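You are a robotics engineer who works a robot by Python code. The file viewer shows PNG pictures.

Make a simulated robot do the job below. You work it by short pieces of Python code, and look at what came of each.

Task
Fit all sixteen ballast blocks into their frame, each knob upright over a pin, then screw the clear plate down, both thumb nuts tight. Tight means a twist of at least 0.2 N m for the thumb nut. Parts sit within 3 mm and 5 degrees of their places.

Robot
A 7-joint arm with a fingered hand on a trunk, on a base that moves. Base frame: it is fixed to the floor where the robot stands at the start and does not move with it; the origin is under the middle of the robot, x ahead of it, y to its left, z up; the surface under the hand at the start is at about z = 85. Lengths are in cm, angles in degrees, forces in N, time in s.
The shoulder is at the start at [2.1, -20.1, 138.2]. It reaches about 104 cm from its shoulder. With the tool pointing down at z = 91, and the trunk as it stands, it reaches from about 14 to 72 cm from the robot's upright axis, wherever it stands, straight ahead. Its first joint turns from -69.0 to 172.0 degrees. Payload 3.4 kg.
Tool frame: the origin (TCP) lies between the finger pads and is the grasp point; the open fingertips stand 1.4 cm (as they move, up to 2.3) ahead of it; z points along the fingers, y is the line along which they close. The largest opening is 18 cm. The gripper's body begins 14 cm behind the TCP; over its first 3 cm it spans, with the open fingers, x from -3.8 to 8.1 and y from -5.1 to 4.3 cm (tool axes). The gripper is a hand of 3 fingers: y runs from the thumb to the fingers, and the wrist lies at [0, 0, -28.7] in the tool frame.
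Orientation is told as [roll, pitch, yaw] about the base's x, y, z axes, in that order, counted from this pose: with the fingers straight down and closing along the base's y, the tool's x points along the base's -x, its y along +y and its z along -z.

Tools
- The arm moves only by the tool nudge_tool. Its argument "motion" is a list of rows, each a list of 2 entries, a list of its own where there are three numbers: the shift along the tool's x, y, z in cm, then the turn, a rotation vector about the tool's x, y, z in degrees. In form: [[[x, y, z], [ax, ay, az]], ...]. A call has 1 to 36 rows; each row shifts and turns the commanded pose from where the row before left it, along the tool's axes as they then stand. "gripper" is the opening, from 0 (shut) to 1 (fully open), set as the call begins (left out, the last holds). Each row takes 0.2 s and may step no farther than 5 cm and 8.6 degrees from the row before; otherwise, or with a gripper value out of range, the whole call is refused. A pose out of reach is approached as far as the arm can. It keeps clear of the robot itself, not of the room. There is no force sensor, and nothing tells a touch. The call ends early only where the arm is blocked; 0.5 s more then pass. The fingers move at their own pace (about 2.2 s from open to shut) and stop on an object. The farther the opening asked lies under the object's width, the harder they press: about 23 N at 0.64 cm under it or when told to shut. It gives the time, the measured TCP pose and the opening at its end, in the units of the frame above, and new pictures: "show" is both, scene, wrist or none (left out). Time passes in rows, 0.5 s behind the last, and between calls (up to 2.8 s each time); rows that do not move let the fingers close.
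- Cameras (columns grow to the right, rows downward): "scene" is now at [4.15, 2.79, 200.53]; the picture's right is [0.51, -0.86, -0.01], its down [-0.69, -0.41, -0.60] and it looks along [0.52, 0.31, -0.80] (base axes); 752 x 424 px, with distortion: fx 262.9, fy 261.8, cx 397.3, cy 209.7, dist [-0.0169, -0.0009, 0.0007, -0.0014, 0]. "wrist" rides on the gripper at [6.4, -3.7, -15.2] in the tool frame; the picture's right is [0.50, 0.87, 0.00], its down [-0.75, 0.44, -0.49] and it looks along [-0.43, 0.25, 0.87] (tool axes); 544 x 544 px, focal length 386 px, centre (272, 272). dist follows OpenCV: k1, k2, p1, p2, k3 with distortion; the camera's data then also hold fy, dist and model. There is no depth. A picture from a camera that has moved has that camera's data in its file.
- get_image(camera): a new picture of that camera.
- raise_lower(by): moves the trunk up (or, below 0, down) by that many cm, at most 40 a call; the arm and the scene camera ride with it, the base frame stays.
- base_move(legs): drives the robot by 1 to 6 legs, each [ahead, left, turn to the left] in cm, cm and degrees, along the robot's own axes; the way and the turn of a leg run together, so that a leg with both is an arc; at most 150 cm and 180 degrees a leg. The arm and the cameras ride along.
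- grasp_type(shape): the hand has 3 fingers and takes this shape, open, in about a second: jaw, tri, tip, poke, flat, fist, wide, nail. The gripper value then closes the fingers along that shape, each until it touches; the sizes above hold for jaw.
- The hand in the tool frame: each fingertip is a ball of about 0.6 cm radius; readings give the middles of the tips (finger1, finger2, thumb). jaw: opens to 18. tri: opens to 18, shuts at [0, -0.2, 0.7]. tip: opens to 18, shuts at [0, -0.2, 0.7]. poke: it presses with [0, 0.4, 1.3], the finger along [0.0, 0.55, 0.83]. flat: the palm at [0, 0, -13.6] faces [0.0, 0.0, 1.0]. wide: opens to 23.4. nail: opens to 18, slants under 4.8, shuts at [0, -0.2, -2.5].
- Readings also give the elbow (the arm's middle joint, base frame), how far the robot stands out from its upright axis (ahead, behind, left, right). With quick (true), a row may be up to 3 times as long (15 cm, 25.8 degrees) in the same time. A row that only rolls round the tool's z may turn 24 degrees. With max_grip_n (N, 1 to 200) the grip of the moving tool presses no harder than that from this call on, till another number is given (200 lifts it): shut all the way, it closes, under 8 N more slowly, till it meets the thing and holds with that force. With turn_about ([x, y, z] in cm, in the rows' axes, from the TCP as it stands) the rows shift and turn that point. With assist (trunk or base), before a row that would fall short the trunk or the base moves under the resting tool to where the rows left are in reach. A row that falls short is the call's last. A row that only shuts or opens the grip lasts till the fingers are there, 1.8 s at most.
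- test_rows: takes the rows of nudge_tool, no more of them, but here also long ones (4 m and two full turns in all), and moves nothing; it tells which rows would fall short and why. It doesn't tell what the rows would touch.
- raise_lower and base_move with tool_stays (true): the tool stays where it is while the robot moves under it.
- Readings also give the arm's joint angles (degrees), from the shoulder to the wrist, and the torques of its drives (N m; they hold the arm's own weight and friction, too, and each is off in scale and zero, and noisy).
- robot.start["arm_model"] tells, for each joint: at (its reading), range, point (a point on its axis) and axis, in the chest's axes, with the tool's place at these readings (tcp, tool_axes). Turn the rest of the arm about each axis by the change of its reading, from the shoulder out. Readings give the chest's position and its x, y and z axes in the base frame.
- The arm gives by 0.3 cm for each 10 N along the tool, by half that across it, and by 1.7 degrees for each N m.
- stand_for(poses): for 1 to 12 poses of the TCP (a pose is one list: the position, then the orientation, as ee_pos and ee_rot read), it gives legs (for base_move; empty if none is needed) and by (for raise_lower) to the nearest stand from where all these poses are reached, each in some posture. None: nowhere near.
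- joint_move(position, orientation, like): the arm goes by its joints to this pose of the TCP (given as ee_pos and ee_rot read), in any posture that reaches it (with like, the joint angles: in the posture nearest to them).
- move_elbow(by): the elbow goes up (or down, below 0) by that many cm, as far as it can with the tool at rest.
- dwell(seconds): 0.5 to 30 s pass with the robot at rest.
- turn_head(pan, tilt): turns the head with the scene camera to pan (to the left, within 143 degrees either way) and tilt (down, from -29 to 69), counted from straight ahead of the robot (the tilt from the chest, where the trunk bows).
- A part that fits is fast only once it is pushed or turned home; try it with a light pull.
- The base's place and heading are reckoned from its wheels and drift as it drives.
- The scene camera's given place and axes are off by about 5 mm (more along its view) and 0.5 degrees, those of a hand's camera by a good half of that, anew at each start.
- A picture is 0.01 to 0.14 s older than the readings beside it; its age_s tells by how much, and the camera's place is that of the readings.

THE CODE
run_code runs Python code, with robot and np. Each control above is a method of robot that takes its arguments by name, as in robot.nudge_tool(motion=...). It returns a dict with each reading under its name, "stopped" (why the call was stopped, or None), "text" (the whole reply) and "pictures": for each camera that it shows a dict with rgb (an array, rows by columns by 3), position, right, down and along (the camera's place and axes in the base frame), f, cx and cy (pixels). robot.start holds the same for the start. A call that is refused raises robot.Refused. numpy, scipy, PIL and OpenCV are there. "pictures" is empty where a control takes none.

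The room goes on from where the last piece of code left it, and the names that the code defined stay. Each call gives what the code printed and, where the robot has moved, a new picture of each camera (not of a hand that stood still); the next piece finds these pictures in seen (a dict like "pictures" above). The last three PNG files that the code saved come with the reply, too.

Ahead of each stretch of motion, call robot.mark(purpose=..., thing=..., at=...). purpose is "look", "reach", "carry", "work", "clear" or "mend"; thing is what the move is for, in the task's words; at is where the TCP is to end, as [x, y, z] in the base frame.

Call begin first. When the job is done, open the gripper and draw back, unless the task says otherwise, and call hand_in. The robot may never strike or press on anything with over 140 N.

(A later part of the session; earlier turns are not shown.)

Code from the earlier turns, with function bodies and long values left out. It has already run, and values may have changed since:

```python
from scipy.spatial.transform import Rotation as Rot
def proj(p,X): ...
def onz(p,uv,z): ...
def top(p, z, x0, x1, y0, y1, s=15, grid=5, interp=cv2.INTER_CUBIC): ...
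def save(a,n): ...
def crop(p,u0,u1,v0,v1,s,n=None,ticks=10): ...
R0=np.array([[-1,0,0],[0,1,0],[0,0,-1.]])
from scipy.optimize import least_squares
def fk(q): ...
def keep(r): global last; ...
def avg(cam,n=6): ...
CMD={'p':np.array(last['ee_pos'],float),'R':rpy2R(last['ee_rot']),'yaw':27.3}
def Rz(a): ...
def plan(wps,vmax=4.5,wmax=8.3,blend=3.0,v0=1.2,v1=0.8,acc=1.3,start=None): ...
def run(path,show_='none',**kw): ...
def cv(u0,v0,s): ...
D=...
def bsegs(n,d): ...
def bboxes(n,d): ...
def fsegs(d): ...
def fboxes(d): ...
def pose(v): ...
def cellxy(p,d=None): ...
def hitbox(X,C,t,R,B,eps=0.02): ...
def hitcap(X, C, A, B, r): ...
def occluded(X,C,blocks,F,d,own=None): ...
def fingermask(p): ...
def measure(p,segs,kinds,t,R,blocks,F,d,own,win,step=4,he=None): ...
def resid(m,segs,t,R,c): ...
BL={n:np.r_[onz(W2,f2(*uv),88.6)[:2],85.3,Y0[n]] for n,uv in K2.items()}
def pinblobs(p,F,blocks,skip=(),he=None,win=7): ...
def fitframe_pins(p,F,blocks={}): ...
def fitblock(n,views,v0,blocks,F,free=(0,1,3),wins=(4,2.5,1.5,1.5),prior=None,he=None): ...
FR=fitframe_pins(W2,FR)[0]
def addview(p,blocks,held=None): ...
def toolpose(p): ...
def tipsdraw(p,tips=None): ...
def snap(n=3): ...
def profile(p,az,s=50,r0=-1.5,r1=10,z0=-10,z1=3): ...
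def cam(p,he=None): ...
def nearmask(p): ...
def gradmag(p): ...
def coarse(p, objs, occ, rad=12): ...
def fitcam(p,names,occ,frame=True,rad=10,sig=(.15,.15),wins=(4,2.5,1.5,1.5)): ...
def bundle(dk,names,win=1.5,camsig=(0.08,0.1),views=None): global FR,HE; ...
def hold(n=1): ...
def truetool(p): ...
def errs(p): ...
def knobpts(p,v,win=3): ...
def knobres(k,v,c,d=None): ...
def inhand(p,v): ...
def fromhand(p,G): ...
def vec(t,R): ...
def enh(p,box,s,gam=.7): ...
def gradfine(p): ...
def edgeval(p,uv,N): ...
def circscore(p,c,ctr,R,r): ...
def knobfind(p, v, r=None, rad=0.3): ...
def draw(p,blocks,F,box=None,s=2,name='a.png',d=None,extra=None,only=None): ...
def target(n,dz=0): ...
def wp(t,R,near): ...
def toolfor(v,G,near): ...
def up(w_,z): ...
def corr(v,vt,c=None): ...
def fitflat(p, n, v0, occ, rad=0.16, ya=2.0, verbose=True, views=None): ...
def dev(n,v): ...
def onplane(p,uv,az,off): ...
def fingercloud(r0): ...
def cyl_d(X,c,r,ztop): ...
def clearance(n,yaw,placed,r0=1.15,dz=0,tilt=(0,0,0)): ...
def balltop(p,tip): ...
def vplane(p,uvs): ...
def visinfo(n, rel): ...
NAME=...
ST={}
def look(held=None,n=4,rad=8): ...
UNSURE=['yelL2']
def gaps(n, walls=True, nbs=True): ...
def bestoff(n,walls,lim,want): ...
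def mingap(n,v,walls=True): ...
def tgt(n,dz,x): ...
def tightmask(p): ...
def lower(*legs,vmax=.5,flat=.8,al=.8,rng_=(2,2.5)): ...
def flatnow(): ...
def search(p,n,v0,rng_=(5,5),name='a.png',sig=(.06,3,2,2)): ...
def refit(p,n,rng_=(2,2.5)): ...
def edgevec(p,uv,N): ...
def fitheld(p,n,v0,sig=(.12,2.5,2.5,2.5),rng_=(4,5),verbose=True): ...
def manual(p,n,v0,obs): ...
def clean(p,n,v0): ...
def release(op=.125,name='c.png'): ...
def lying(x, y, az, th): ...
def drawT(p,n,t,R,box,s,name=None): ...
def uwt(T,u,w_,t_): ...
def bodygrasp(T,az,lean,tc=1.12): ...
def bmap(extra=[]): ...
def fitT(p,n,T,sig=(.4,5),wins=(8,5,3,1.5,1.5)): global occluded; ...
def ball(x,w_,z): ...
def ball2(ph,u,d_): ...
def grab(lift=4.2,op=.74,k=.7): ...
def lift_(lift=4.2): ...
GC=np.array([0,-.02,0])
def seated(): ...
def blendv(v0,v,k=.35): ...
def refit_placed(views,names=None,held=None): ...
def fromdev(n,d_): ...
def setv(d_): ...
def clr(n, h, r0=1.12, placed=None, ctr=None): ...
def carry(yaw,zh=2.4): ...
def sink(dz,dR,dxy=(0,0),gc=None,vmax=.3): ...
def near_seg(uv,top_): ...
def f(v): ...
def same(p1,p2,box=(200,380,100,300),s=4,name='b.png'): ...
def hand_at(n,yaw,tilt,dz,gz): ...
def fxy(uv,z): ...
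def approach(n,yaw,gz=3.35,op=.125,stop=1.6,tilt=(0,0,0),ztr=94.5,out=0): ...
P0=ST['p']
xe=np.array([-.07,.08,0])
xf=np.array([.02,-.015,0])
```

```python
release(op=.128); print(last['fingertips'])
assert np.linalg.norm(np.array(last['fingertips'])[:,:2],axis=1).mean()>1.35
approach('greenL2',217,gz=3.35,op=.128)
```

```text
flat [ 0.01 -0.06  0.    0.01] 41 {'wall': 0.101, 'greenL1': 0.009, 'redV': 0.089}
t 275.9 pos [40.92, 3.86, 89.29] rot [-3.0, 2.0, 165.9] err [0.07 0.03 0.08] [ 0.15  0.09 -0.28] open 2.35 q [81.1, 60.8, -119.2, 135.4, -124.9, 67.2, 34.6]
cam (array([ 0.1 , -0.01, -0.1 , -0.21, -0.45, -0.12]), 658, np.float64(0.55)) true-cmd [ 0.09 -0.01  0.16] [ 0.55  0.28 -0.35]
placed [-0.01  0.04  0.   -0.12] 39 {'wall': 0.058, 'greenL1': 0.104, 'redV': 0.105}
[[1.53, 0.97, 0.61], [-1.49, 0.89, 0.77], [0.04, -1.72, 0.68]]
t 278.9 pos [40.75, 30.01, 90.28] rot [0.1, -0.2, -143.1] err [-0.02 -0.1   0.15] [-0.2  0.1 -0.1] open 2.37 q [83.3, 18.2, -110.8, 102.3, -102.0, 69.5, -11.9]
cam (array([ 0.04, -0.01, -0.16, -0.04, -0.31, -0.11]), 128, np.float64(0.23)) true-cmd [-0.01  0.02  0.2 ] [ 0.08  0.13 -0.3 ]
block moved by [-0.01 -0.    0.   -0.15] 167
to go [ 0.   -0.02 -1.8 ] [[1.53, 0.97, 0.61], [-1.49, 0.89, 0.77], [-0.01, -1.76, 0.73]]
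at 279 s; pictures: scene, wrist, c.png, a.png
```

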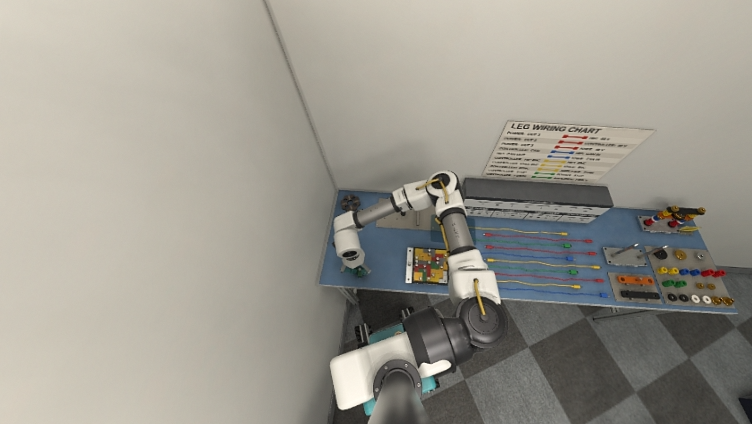

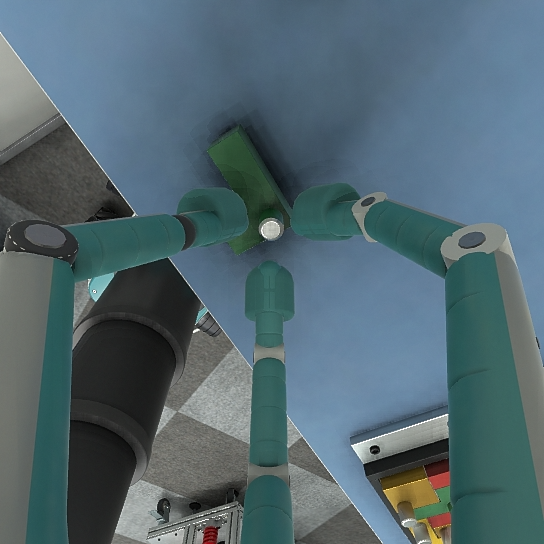

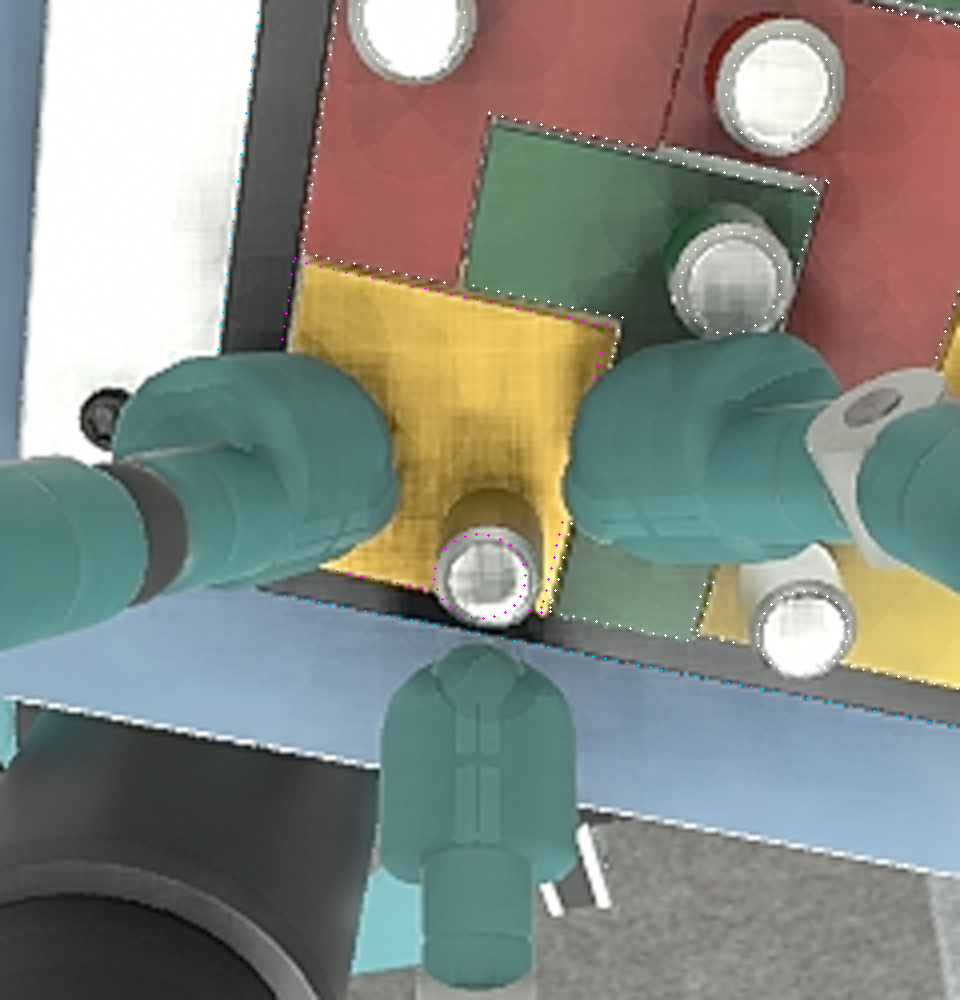

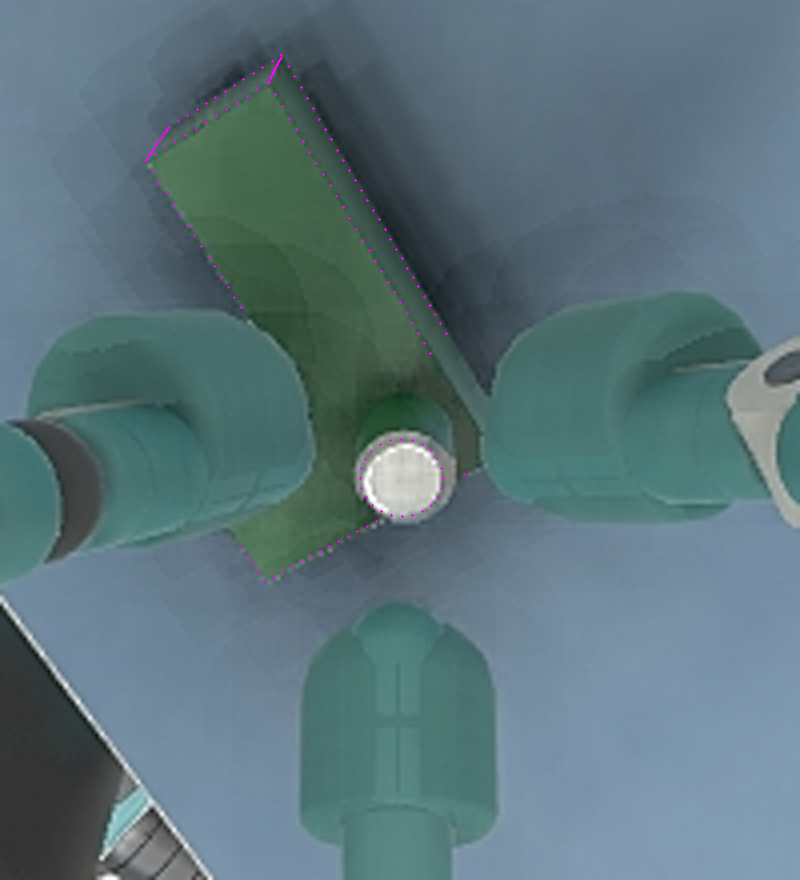

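```python
ST['d'][2]+=.06
grab(k=.8,op=.72)
```

```text
t 280.0 pos [40.92, 30.02, 88.5] rot [0.1, -0.2, -143.1] err [ 0.15 -0.08  0.11] [-0.2  0.1 -0.1] open 2.37 q [81.7, 17.6, -112.1, 100.5, -103.4, 67.8, -12.3]
t 281.4 pos [40.77, 30.0, 88.43] rot [0.1, -0.2, -143.1] err [-0.   -0.1   0.04] [-0.2  0.1 -0.1] open 1.29 q [81.6, 17.6, -112.2, 100.4, -103.5, 67.8, -12.3]
[[0.76, 0.48, 0.65], [-0.85, 0.42, 0.64], [-0.09, -0.99, 0.63]]
knob top in hand [-0.06 -0.04  0.04]
t 282.9 pos [40.78, 30.02, 92.76] rot [0.1, -0.2, -143.1] err [ 0.01 -0.08  0.17] [-0.2  0.1 -0.1] open 1.36 q [85.1, 18.7, -109.8, 103.6, -100.3, 70.8, -11.9]
[[0.76, 0.48, 0.65], [-0.79, 0.4, 0.62], [-0.02, -0.95, 0.43]]
cam (array([-0.01,  0.  ,  0.21, -0.1 ,  0.02,  0.06]), 107, np.float64(0.25)) true-cmd [ 0.09 -0.08 -0.03] [-0.21 -0.08 -0.28]
held [40.87 30.07 89.33  7.19 -0.24 -0.65] knob 8.7 [(552, [0.1, -0.2, -0.7]), (552, [0.5, -0.4, -0.6]), (551, [0.0, 0.1, -0.4]), (548, [-0.0, 0.1, -0.4]), (544, [0.1, 0.4, -1.1])]
grip centre [ 0.02 -0.07  0.38]
at 283 s; pictures: scene, wrist, b.png
```

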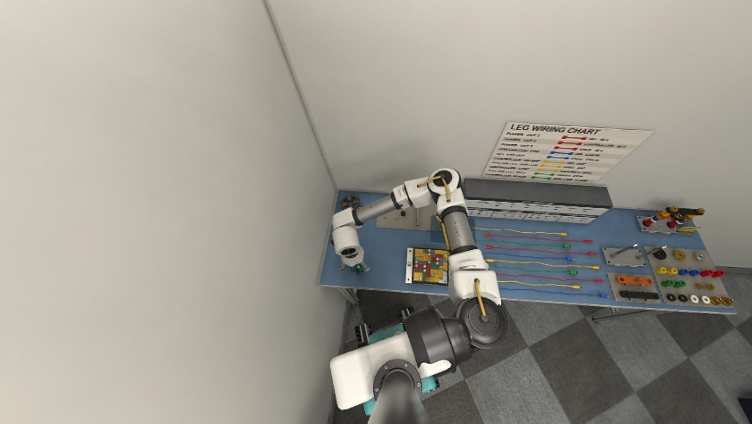

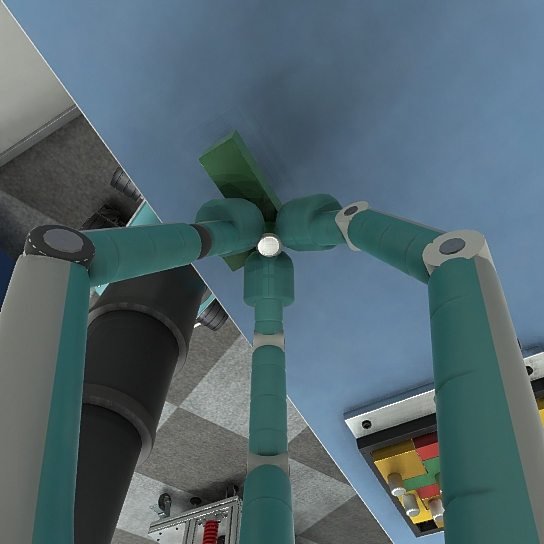

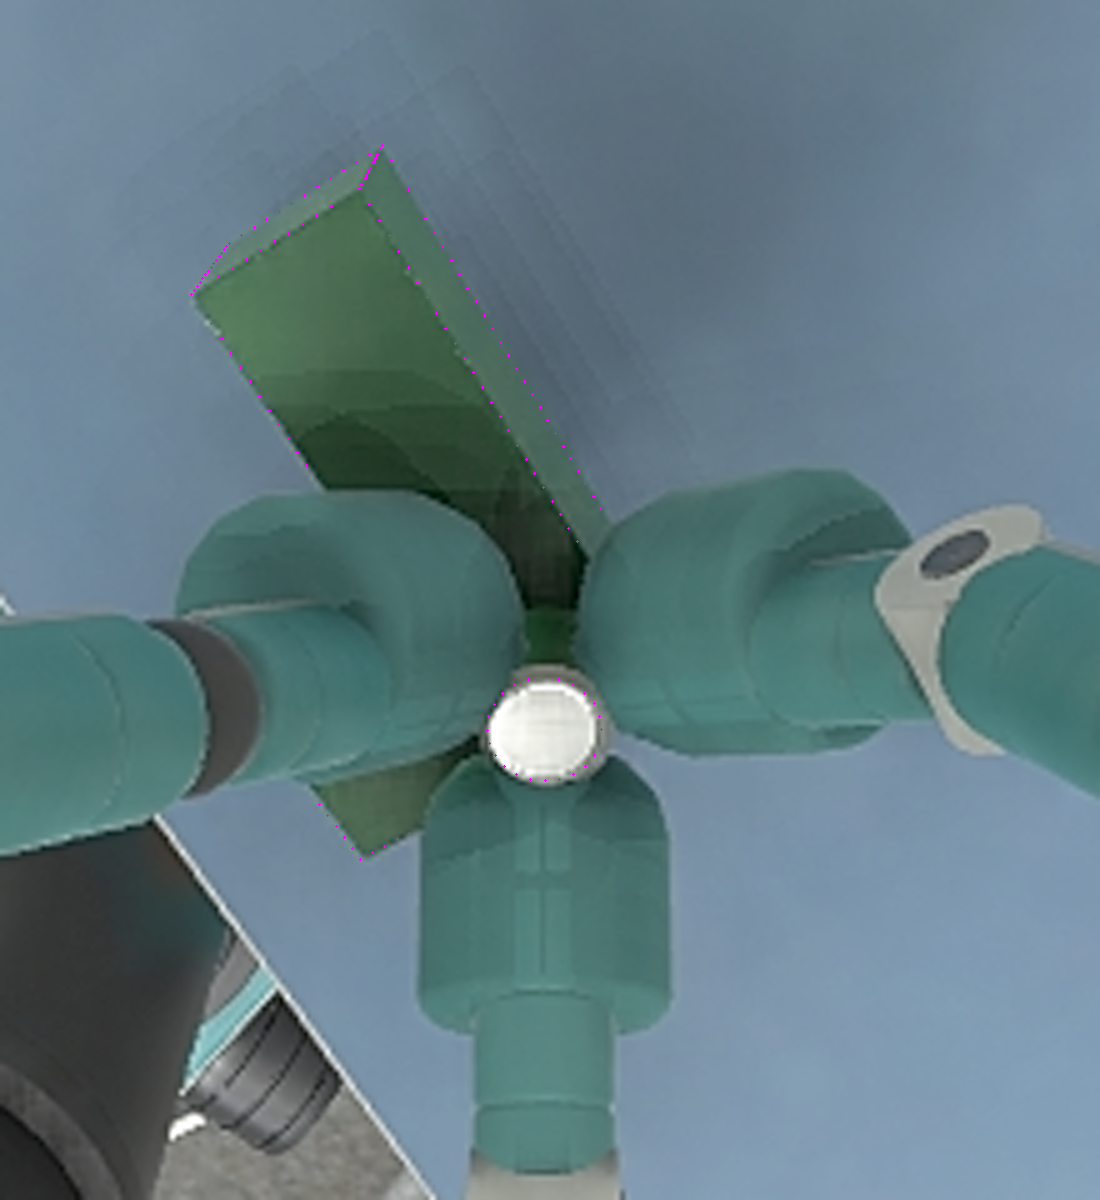

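```python
P0=ST['p']; carry(125); same(P0,ST['p'],box=(180,350,110,300),s=5)
```

```text
entry [-0.05 -0.09  0.  ] 0.195 final [0.03 0.01 0.09] 0.094
hand (array([41.8 , -7.11, 91.6 ]), np.float64(124.3099172686327), array([ 0.57, -0.05,  0.  ])) finger room 1.97
t 286.9 pos [41.88, -7.03, 91.52] rot [-0.4, -0.3, 124.2] err [ 0.08  0.08 -0.08] [-0.09 -0.11 -0.11] open 0.62 q [83.3, 87.2, -119.1, 137.4, -118.5, 66.6, 49.5]
[[0.91, 0.49, 0.66], [-0.76, 0.51, 0.7], [0.0, -0.99, 0.81]]
cam (array([-0.13, -0.16, -0.07, -0.42,  0.42,  0.17]), 489, np.float64(0.3)) true-cmd [0.15 0.02 0.04] [-0.34  0.53 -0.02]
pred [ 0.07 -0.1   2.44 -0.02 -0.34  0.53]
held [ 41.82  -6.84  88.44 -79.95   0.77  -2.24] knob 3.6 [(184, [5.3, 1.1, -2.8]), (182, [4.3, 0.7, -0.6]), (180, [5.6, 1.0, -3.6]), (174, [4.3, 1.7, -1.4]), (159, [-2.0, 2.9, -1.3])]
dev [-0.08  0.15  2.46  5.27  0.77 -2.24] {'wall': -0.224, 'orV': 0.189, 'orU': -0.426, 'yelL1': -0.121} grip centre [-0.31  0.08  0.36]
use [-0.06  0.11  2.46  4.48  0.6  -1.83] {'wall': -0.165, 'orV': 0.179, 'orU': -0.327, 'yelL1': -0.072}
at 287 s; pictures: scene, wrist, a.png, b.png
```

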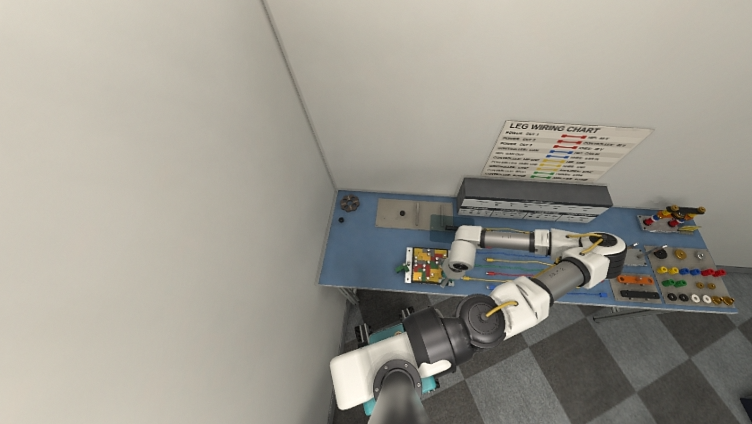

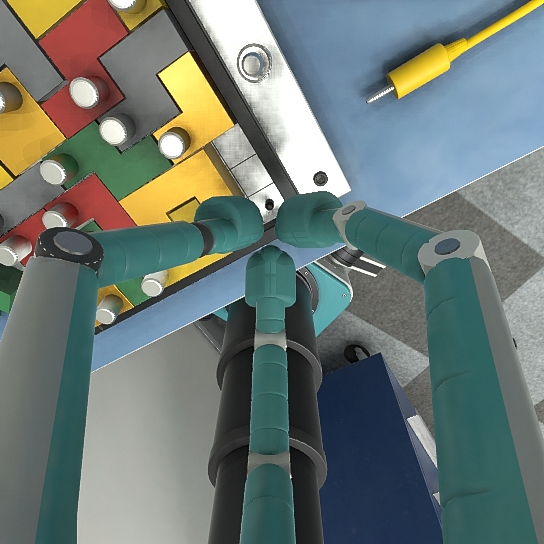

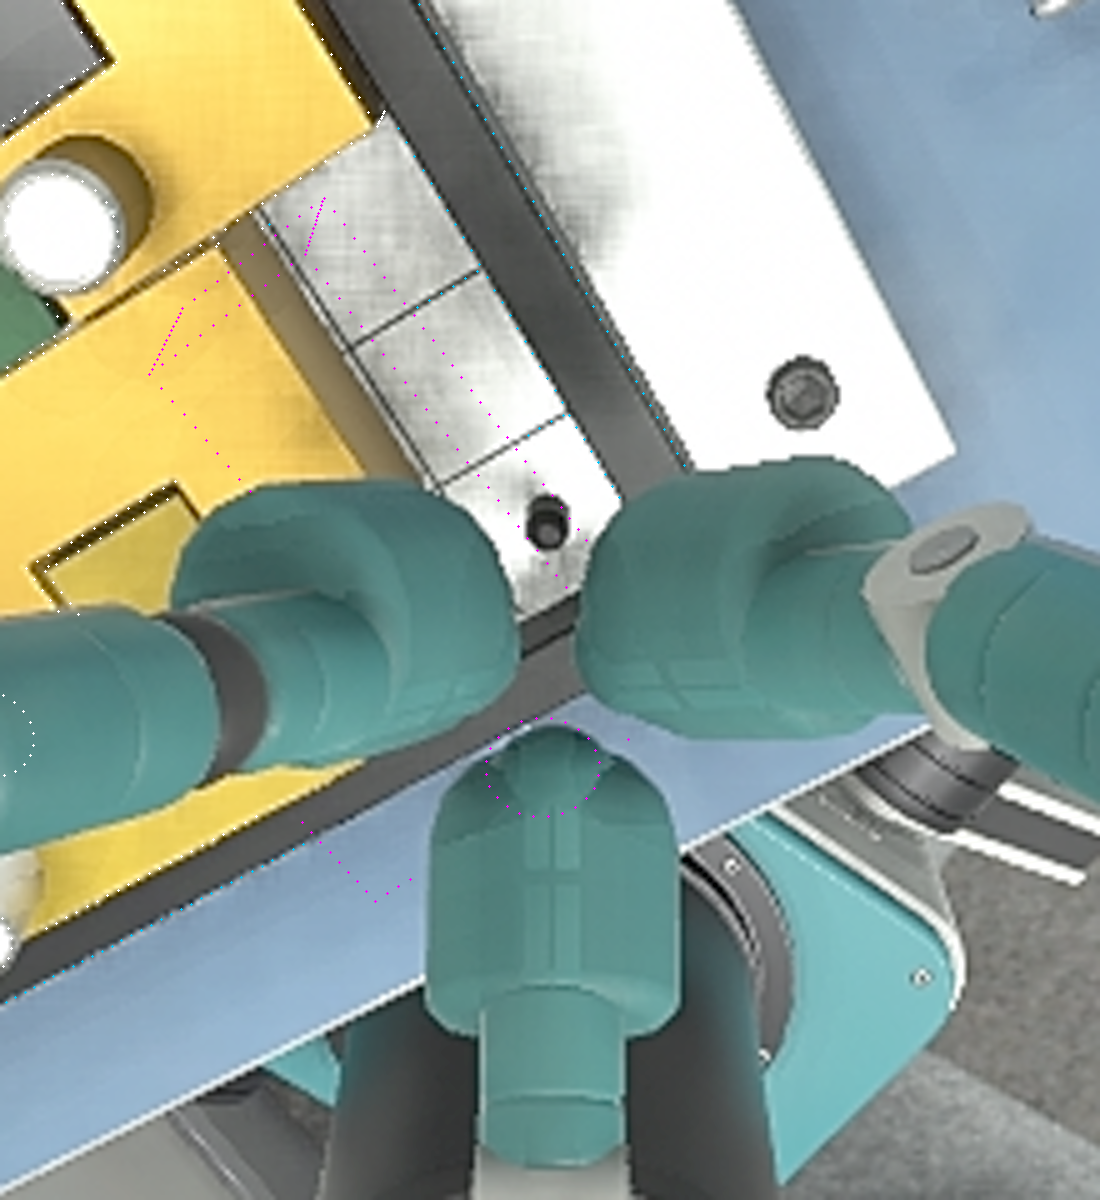

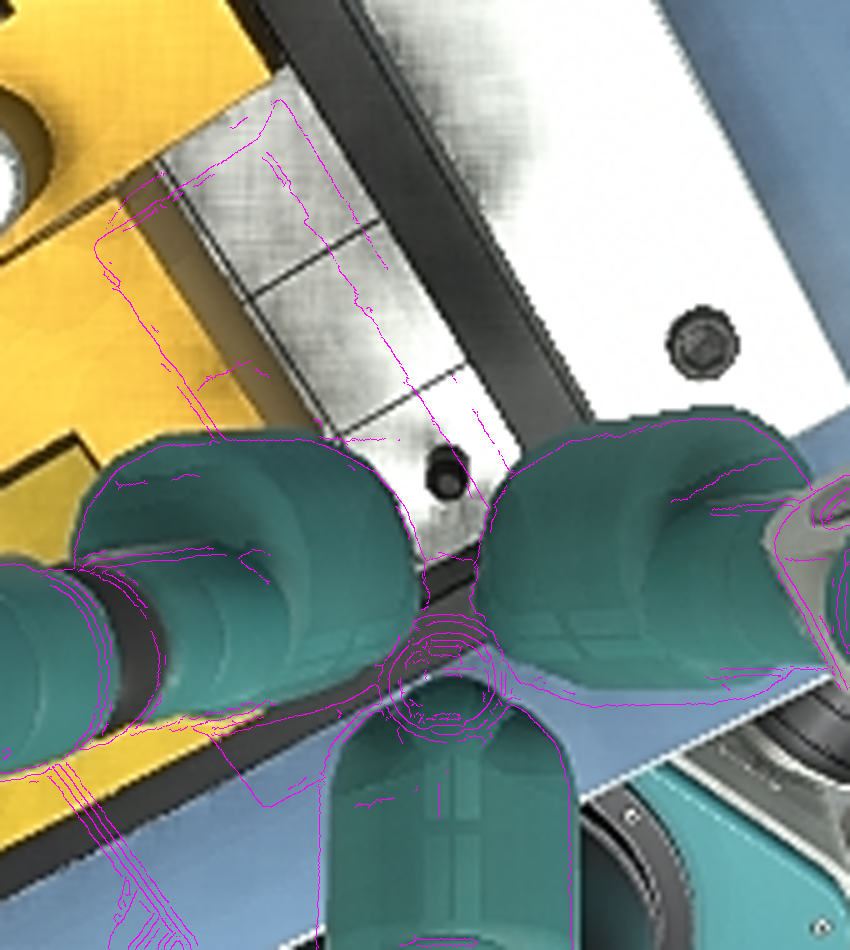

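```python
sc=avg('scene',10); pw=snap(6); pw['dv']=ST['p']['dv']
o1=crop(sc,380,460,240,300,12,None,10); o2=top(sc,87,32,58,-4,24,s=30)
save(o1,'a.png'); save(o2,'b.png'); crop(pw,0,140,200,400,6,'c.png',10);
```

```text
at 287 s; pictures: a.png, b.png, c.png
```

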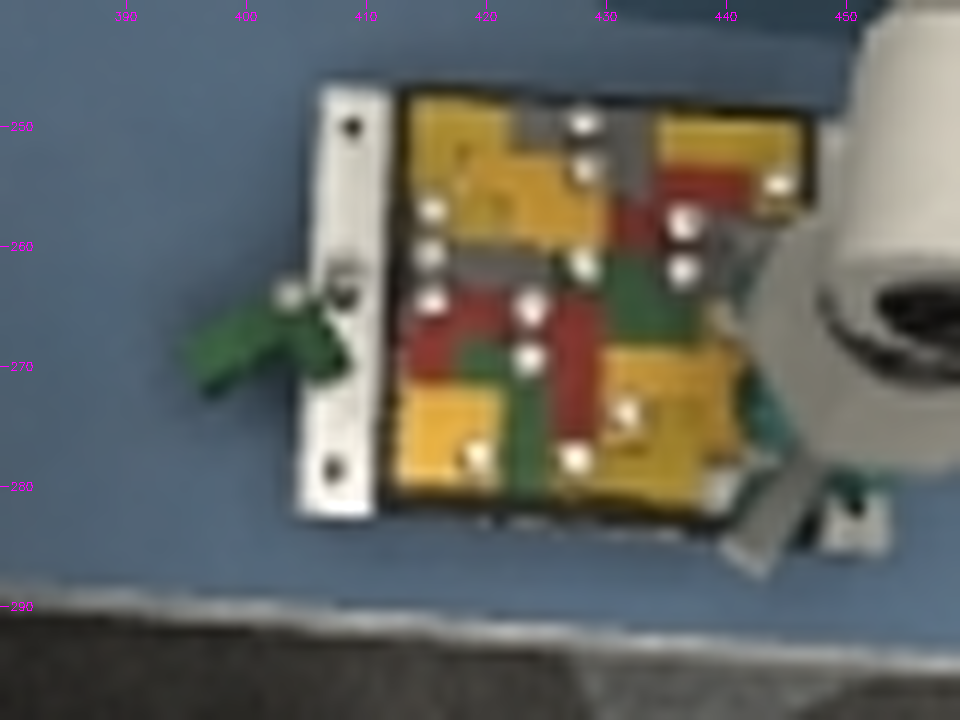

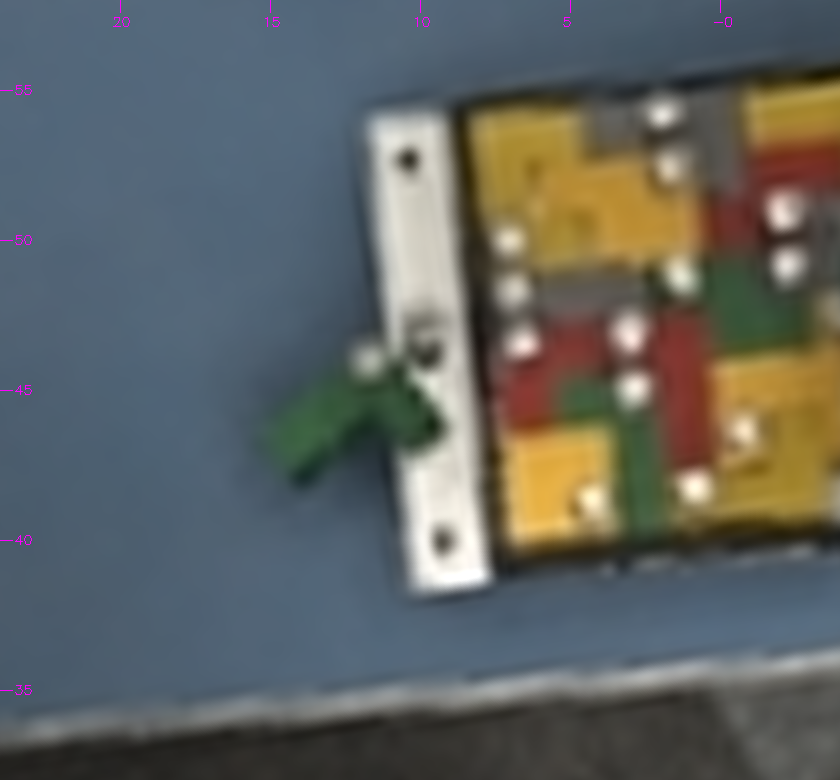

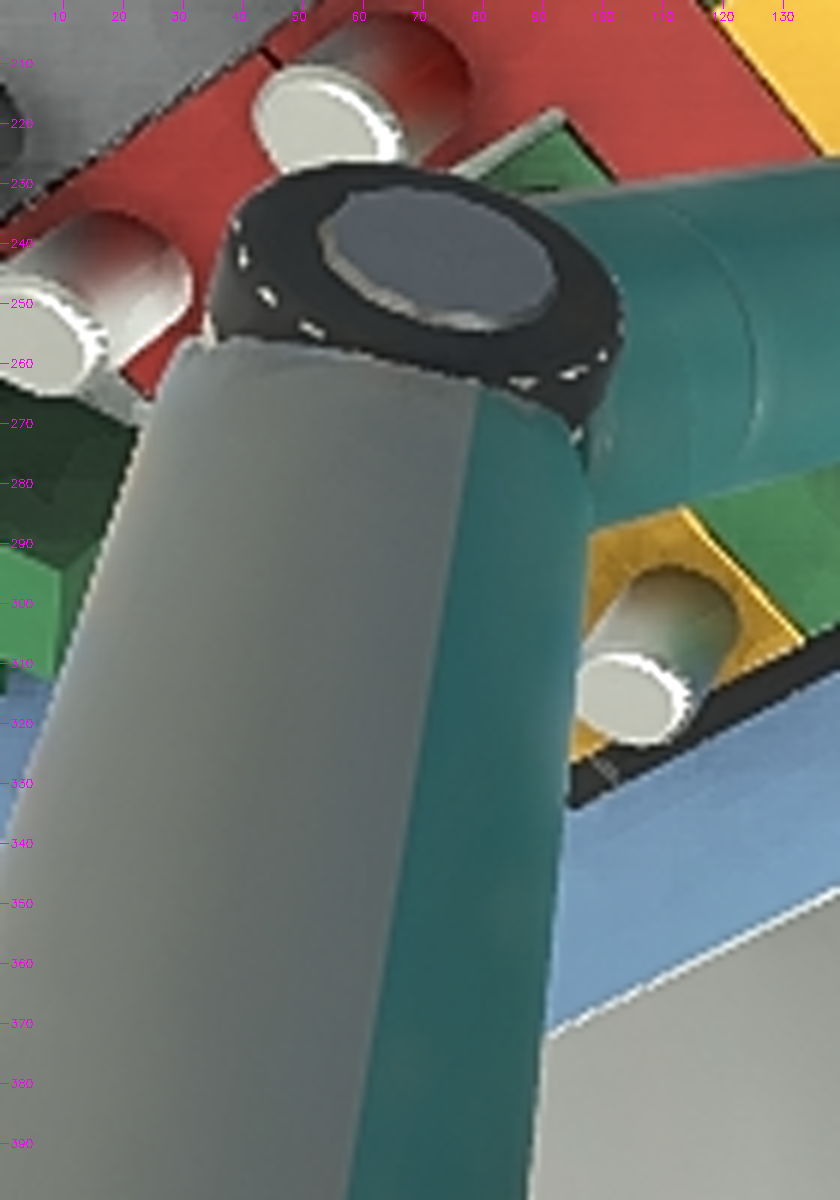

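```python
c12=cv(380,240,12)
b_=onz(sc,c12(432,301),89.3)-(BL['redV'][:3]+[0,0,3.33]); print(b_)
k_=onz(sc,c12(290,293),89.1)-b_; print(k_)
print(onz(sc,c12(190,362),87.2)-b_,onz(sc,c12(335,360),88)-b_)
n='greenL2'; ST.clear(); ST.update(n=n,gz=3.35); UNSURE.append(n)
BL[n]=np.array([k_[0]+.3,k_[1]-.4,85.8,40.])
robot.mark(purpose='mend',thing='ballast block (%s)'%NAME[n],at=k_.round(2).tolist())
tl=8*np.array([np.cos(np.radians(215)),np.sin(np.radians(215)),0])
w_=(np.r_[k_[:2]+[-.3,.35],92.4],206,tl); c=wp(CMD['p'],CMD['R'],CMD['yaw'])
run(plan([up(c,94.6),up(w_,95),w_],v0=.9),gripper=.13)
p=look(); ST['p']=p; crop(p,170,370,110,330,5,'a.png');
```

```text
[-0.37  0.61 -0.  ]
[45.8  11.03 89.1 ]
[43.27 14.23 87.2 ] [43.96  9.11 88.  ]
t 290.4 pos [45.49, 11.57, 92.51] rot [7.8, 0.9, -153.9] err [-0.01  0.19  0.11] [-0.06  0.36  0.02] open 2.22 q [88.8, 41.2, -117.3, 122.0, -108.5, 74.9, -3.6]
cam (array([-0.1 ,  0.03, -0.06,  0.03,  0.34,  0.19]), 368, np.float64(0.42)) true-cmd [-0.02  0.19  0.11] [-0.12 -0.21  0.07]
at 290 s; pictures: scene, wrist, a.png
```

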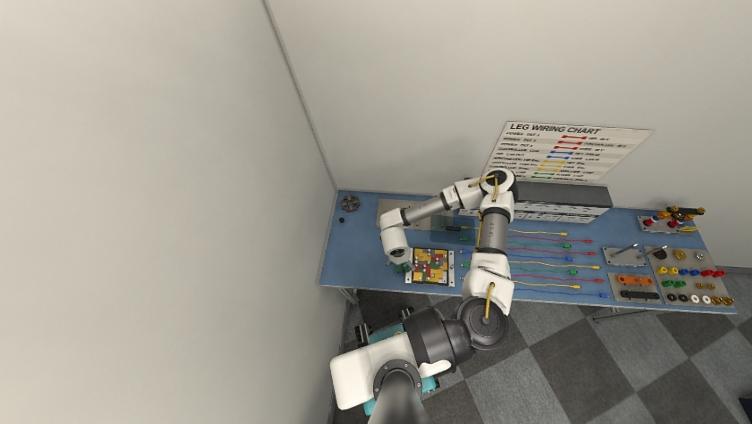

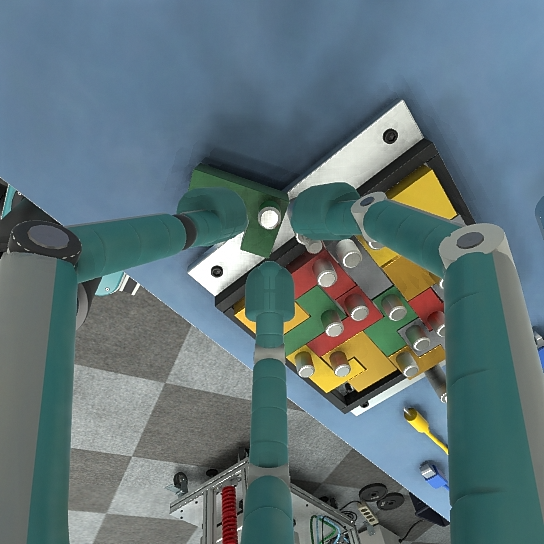

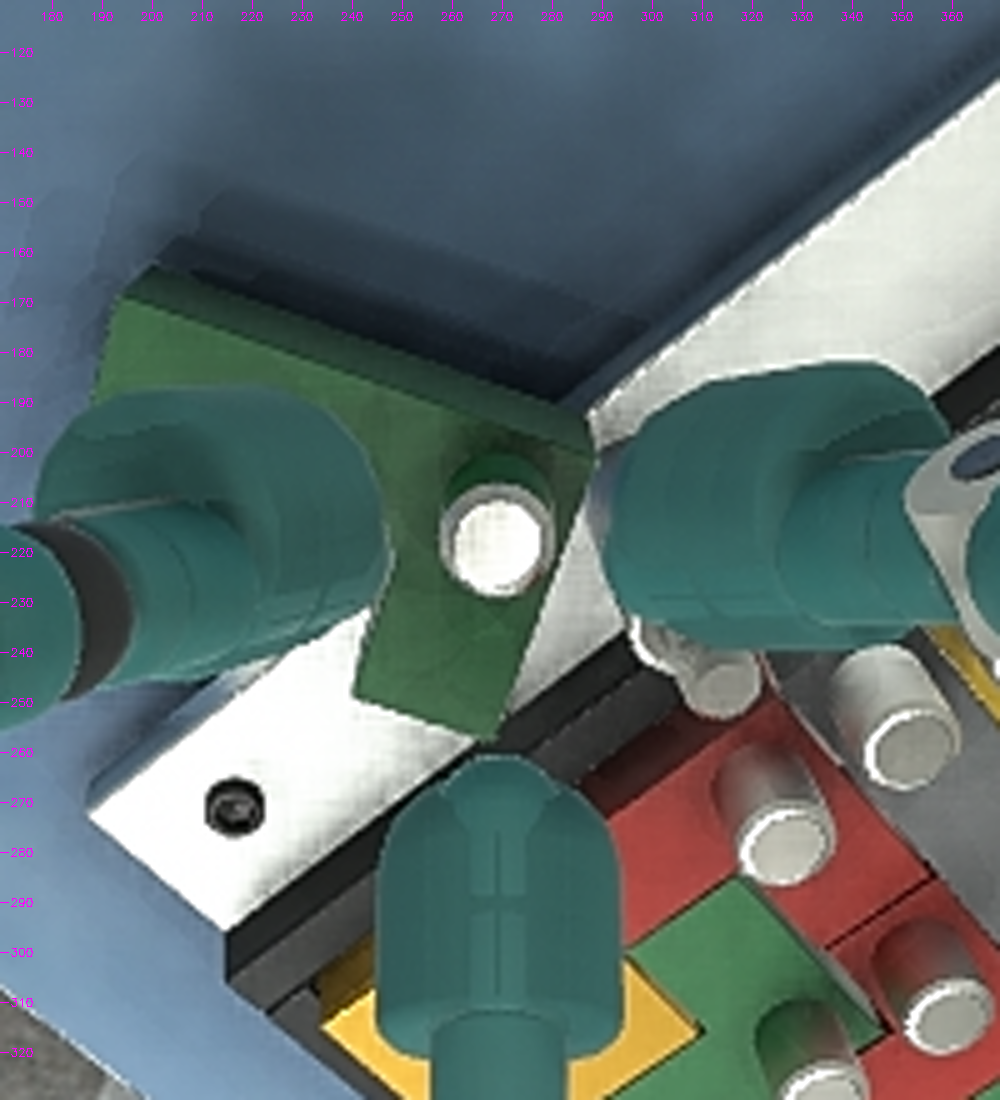

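```python
c5=cv(170,110,5); c=cam(p); a=D['pitch']/2-D['g']; P_=D['pitch']; h_=D['h']
pts=[((a,2*P_+a,h_),(118,297)),((a,2*P_+a,0),(155,264)),((a,-a,h_),(596,460)),((a,-a,0),(584,412)),((-P_-a,a,h_),(354,695)),((-P_-a,-a,h_),(497,740)),((0,0,3.36),(497,546))]
X=np.array([q[0] for q in pts]); U=np.array([c5(*q[1]) for q in pts])
cor=np.array([(a,2*P_+a,0),(-a,2*P_+a,0)])
def f(v):
    t,R=pose(v); return np.r_[(proj(c,X@R.T+t)-U).ravel(),((cor@R.T+t)[:,2].min()-D['zt'])/.06*.5]
o=least_squares(f,np.r_[BL[n],-6,-5]); vb=o.x; print(vb,o.fun.round(1)); t,R=pose(vb)
print('corners z',(np.array([(a,2*P_+a,0),(-a,2*P_+a,0),(a,-a,0),(-P_-a,a,0),(-P_-a,-a,0)])@R.T+t).round(2))
draw(p,{n:vb},FR,(170,370,110,330),5,'a.png')
for yaw in range(186,232,5):
    Rh=Rot.from_rotvec([vb[4],vb[5],0],degrees=True).as_matrix()@Rz(yaw)@R0; g=t+R@[0,0,2.85]-Rh@(GC+[0,0,.5]); hh=(g,yaw,np.array([vb[4],vb[5],0]))
    print(yaw,[{k:float(v) for k,v in clr(n,hh,r0).items() if 'top' not in k} for r0 in (1.1,1.7)])
```

```text
[45.79 10.57 85.85 36.93 -9.42 -2.21] [ 0.2  0.2 -1.1 -0.1  0.4 -0.3  1.2  0.2 -0.2  0.2 -0.5 -0.1  0.2  0.1 -0.6]
corners z [[43.8  14.59 85.11]
 [42.43 13.58 85.22]
 [46.99 10.41 85.93]
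 [43.15  9.66 85.9 ]
 [44.17  8.31 86.17]]
186 [{'f1-post': -0.38}, {'f1-post': -0.45}]
191 [{'f1-post': -0.33}, {'f1-post': -0.31}]
196 [{'f1-post': -0.28}, {'f1-post': -0.18}]
201 [{'f1-post': -0.18, 'f2-post': 0.47}, {'f1-post': -0.07}]
206 [{'f1-post': -0.07, 'f2-post': 0.34}, {'f1-post': 0.11}]
211 [{'f1-post': 0.05, 'f2-post': 0.2}, {'f1-post': 0.29, 'f2-post': 0.48}]
216 [{'f1-post': 0.18, 'f2-post': 0.07}, {'f1-post': 0.47, 'f2-post': 0.3}]
221 [{'f1-post': 0.32, 'f2-post': -0.05}, {'f2-post': 0.12}]
226 [{'f1-post': 0.46, 'f2-post': -0.15}, {'f2-post': -0.02}]
231 [{'f2-post': -0.26}, {'f2-post': -0.13}]
at 290 s; pictures: a.png
```

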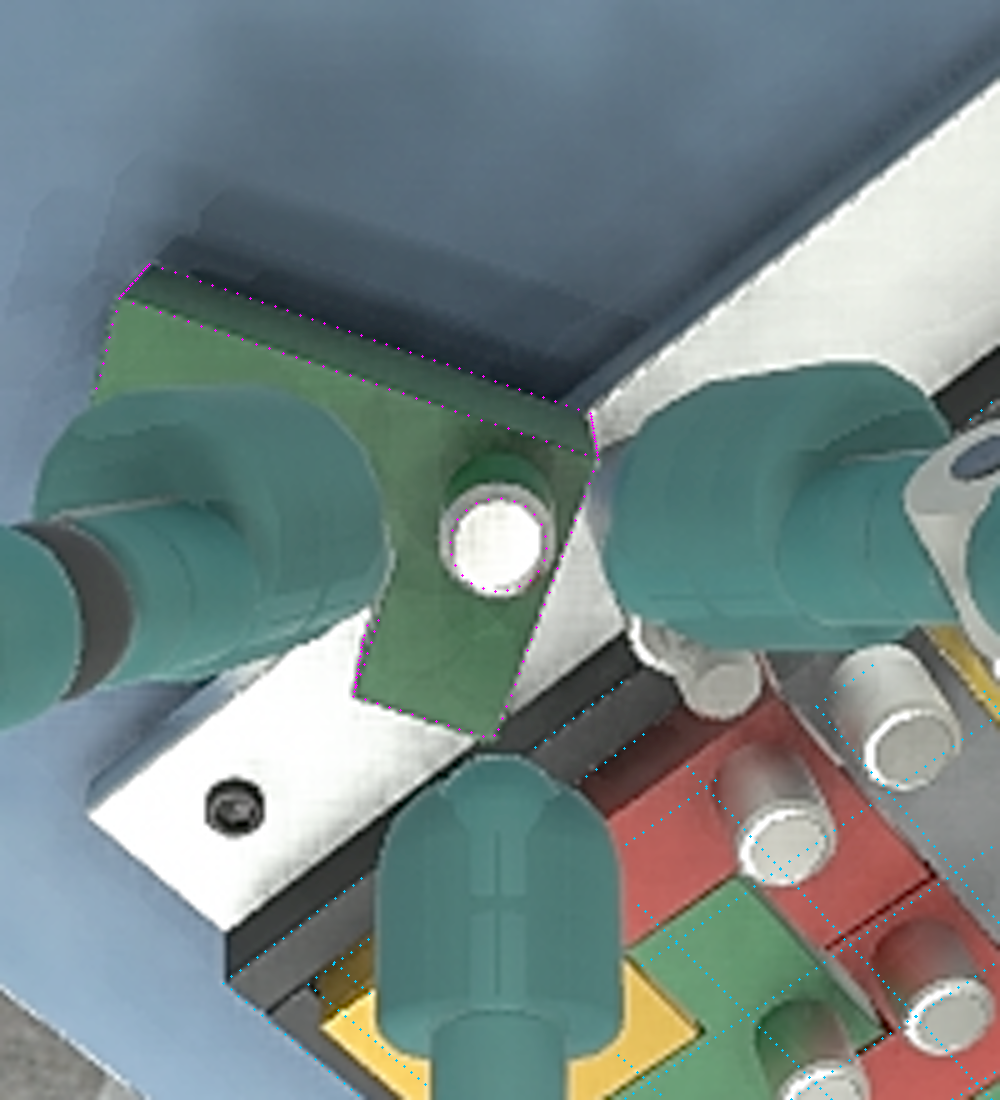

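```python
ST['gz']=3.42; yaw=214; tl=np.array([vb[4],vb[5],0]); Rh=Rot.from_rotvec(tl,degrees=True).as_matrix()@Rz(yaw)@R0
t,R=pose(vb); gk=t+R@[0,0,ST['gz']-.5]; g=gk-Rh@(GC+[0,0,.5]); tt,RR=truetool(p); e=(tt-CMD['p'])*.7
robot.mark(purpose='mend',thing='ballast block (%s)'%NAME[n],at=g.round(2).tolist())
run(plan([(g-e+R[:,2]*1.9,yaw,tl),(g-e,yaw,tl)],vmax=1.2,v0=.7,v1=.35,acc=.4,blend=.6))
p=look(); ST['p']=p; tt,RR=truetool(p); print('off',gk-(tt+RR@(GC+[0,0,.5])),last['fingertips'])
draw(p,{n:vb},FR,(170,370,110,330),5,'a.png');
```

```text
t 291.7 pos [45.51, 11.03, 89.13] rot [9.0, -3.3, -146.5] err [-0.17  0.05 -0.02] [ 0.12 -0.07 -0.23] open 2.22 q [86.0, 39.1, -119.2, 116.7, -107.6, 73.4, -13.9]
cam (array([-0.05,  0.08,  0.01,  0.05,  0.36,  0.17]), 340, np.float64(0.47)) true-cmd [-0.06  0.05  0.12] [ 0.05 -0.51 -0.2 ]
off [ 0.05  0.08 -0.05] [[1.49, 0.92, 0.66], [-1.45, 0.87, 0.68], [-0.02, -1.79, 0.74]]
at 292 s; pictures: scene, wrist, a.png
```

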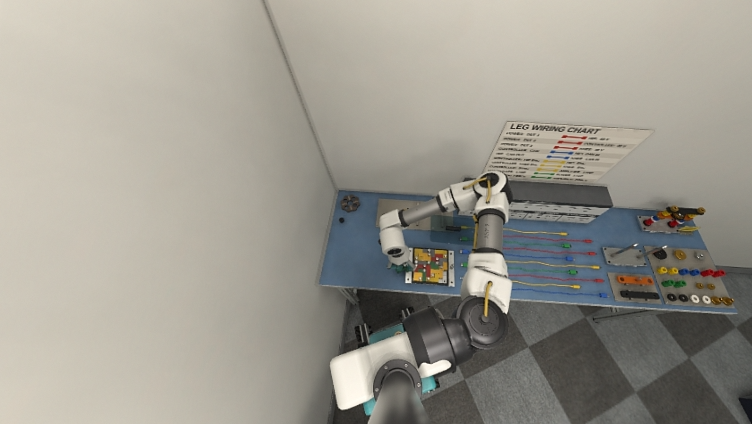

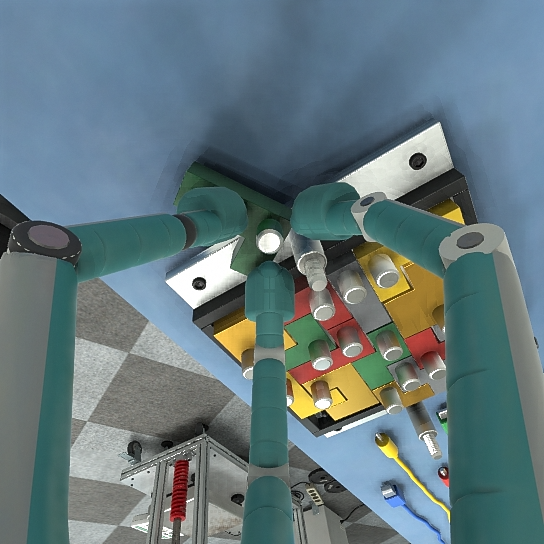

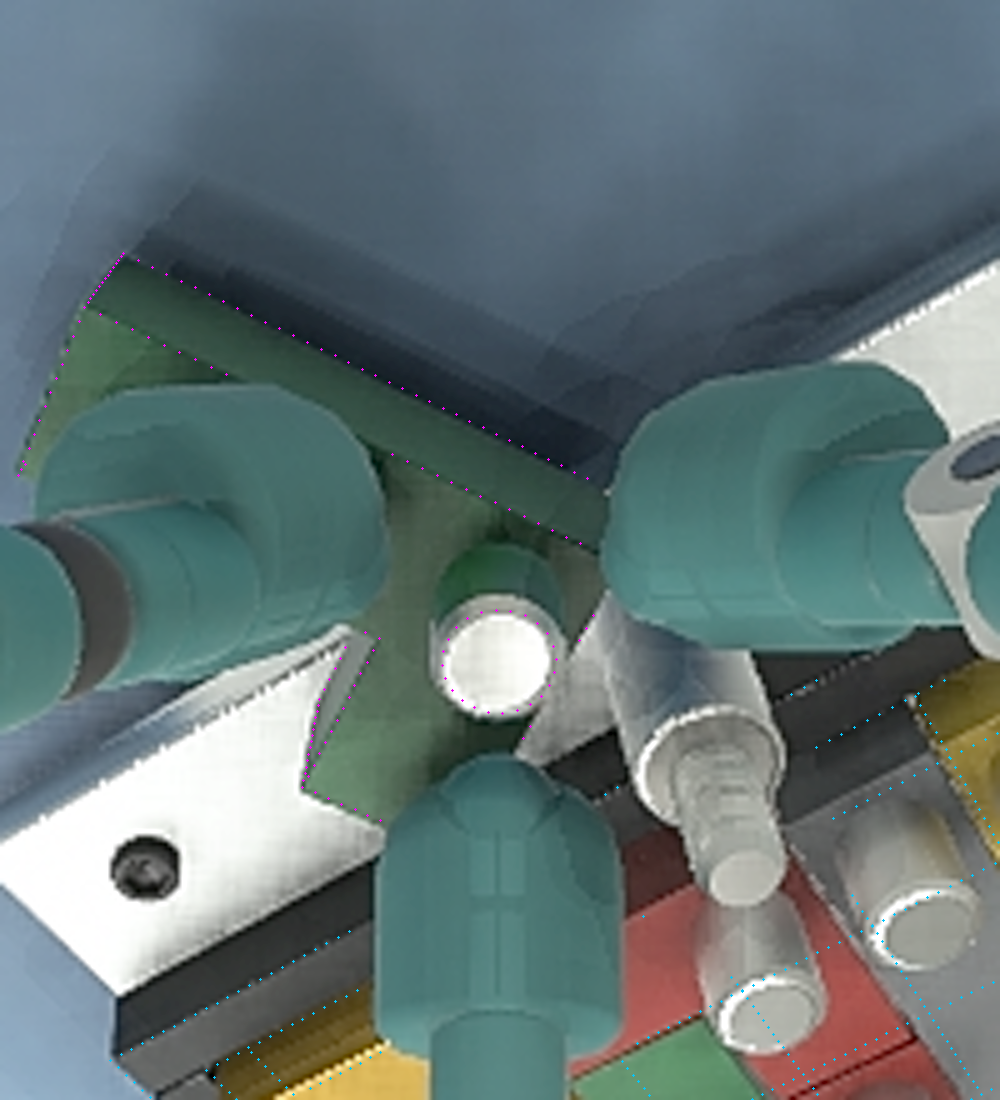

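```python
THREADPIC=p
r=run(hold(),gripper=.72/18,max_grip_n=200); print(r['fingertips'])
assert r['opening']<1.25
robot.mark(purpose='carry',thing='ballast block (%s)'%NAME[n],at=(target(n)[:3]+[0,0,ST['gz']]).round(2).tolist())
c=wp(CMD['p'],CMD['R'],CMD['yaw']); r=run(plan([(c[0]+R[:,2]*3.5,)+c[1:]],v0=.5,acc=.7)); print(r['fingertips'])
p=look(n); tt,RR=truetool(p); v0=np.r_[tt+RR@(GC+[0,0,.5])-R@[0,0,ST['gz']-.5],vb[3:]]
v=fitheld(p,n,v0,sig=(.12,3,4,4),rng_=(4,7.5)); ST['G']=G=inhand(p,v); ST['p']=p; print('grip centre',G[0]+G[1]@[0,0,ST['gz']-.5])
draw(p,{n:v},FR,(160,380,100,340),5,'b.png');
```

```text
t 292.7 pos [45.57, 10.98, 89.06] rot [9.1, -3.3, -146.5] err [-0.11 -0.   -0.09] [ 0.03 -0.13 -0.23] open 1.24 q [85.9, 39.1, -119.2, 116.6, -107.7, 73.3, -13.9]
[[0.85, 0.55, 0.59], [-0.76, 0.51, 0.47], [-0.01, -0.91, 0.67]]
t 294.1 pos [45.6, 11.63, 92.68] rot [9.1, -3.3, -146.5] err [0.05 0.07 0.08] [ 0.03 -0.13 -0.23] open 1.18 q [89.5, 39.4, -117.9, 118.9, -104.1, 75.5, -13.8]
[[0.9, 0.54, 0.61], [-0.76, 0.51, 0.47], [-0.01, -0.91, 0.67]]
cam (array([-0.12,  0.09, -0.09, -0.01,  0.2 ,  0.26]), 321, np.float64(0.41)) true-cmd [0.11 0.05 0.09] [ 0.06 -0.55 -0.31]
held [ 45.78  10.99  89.37  32.04 -10.63  -2.34] knob 9.2 [(548, [-4.9, -1.2, -0.1]), (548, [-4.7, -1.7, -0.6]), (545, [-4.8, -1.5, -0.4]), (536, [-4.9, -1.7, -0.6]), (533, [-4.8, -1.7, -0.7])]
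grip centre [-0.01 -0.01  0.46]
at 294 s; pictures: scene, wrist, b.png
```

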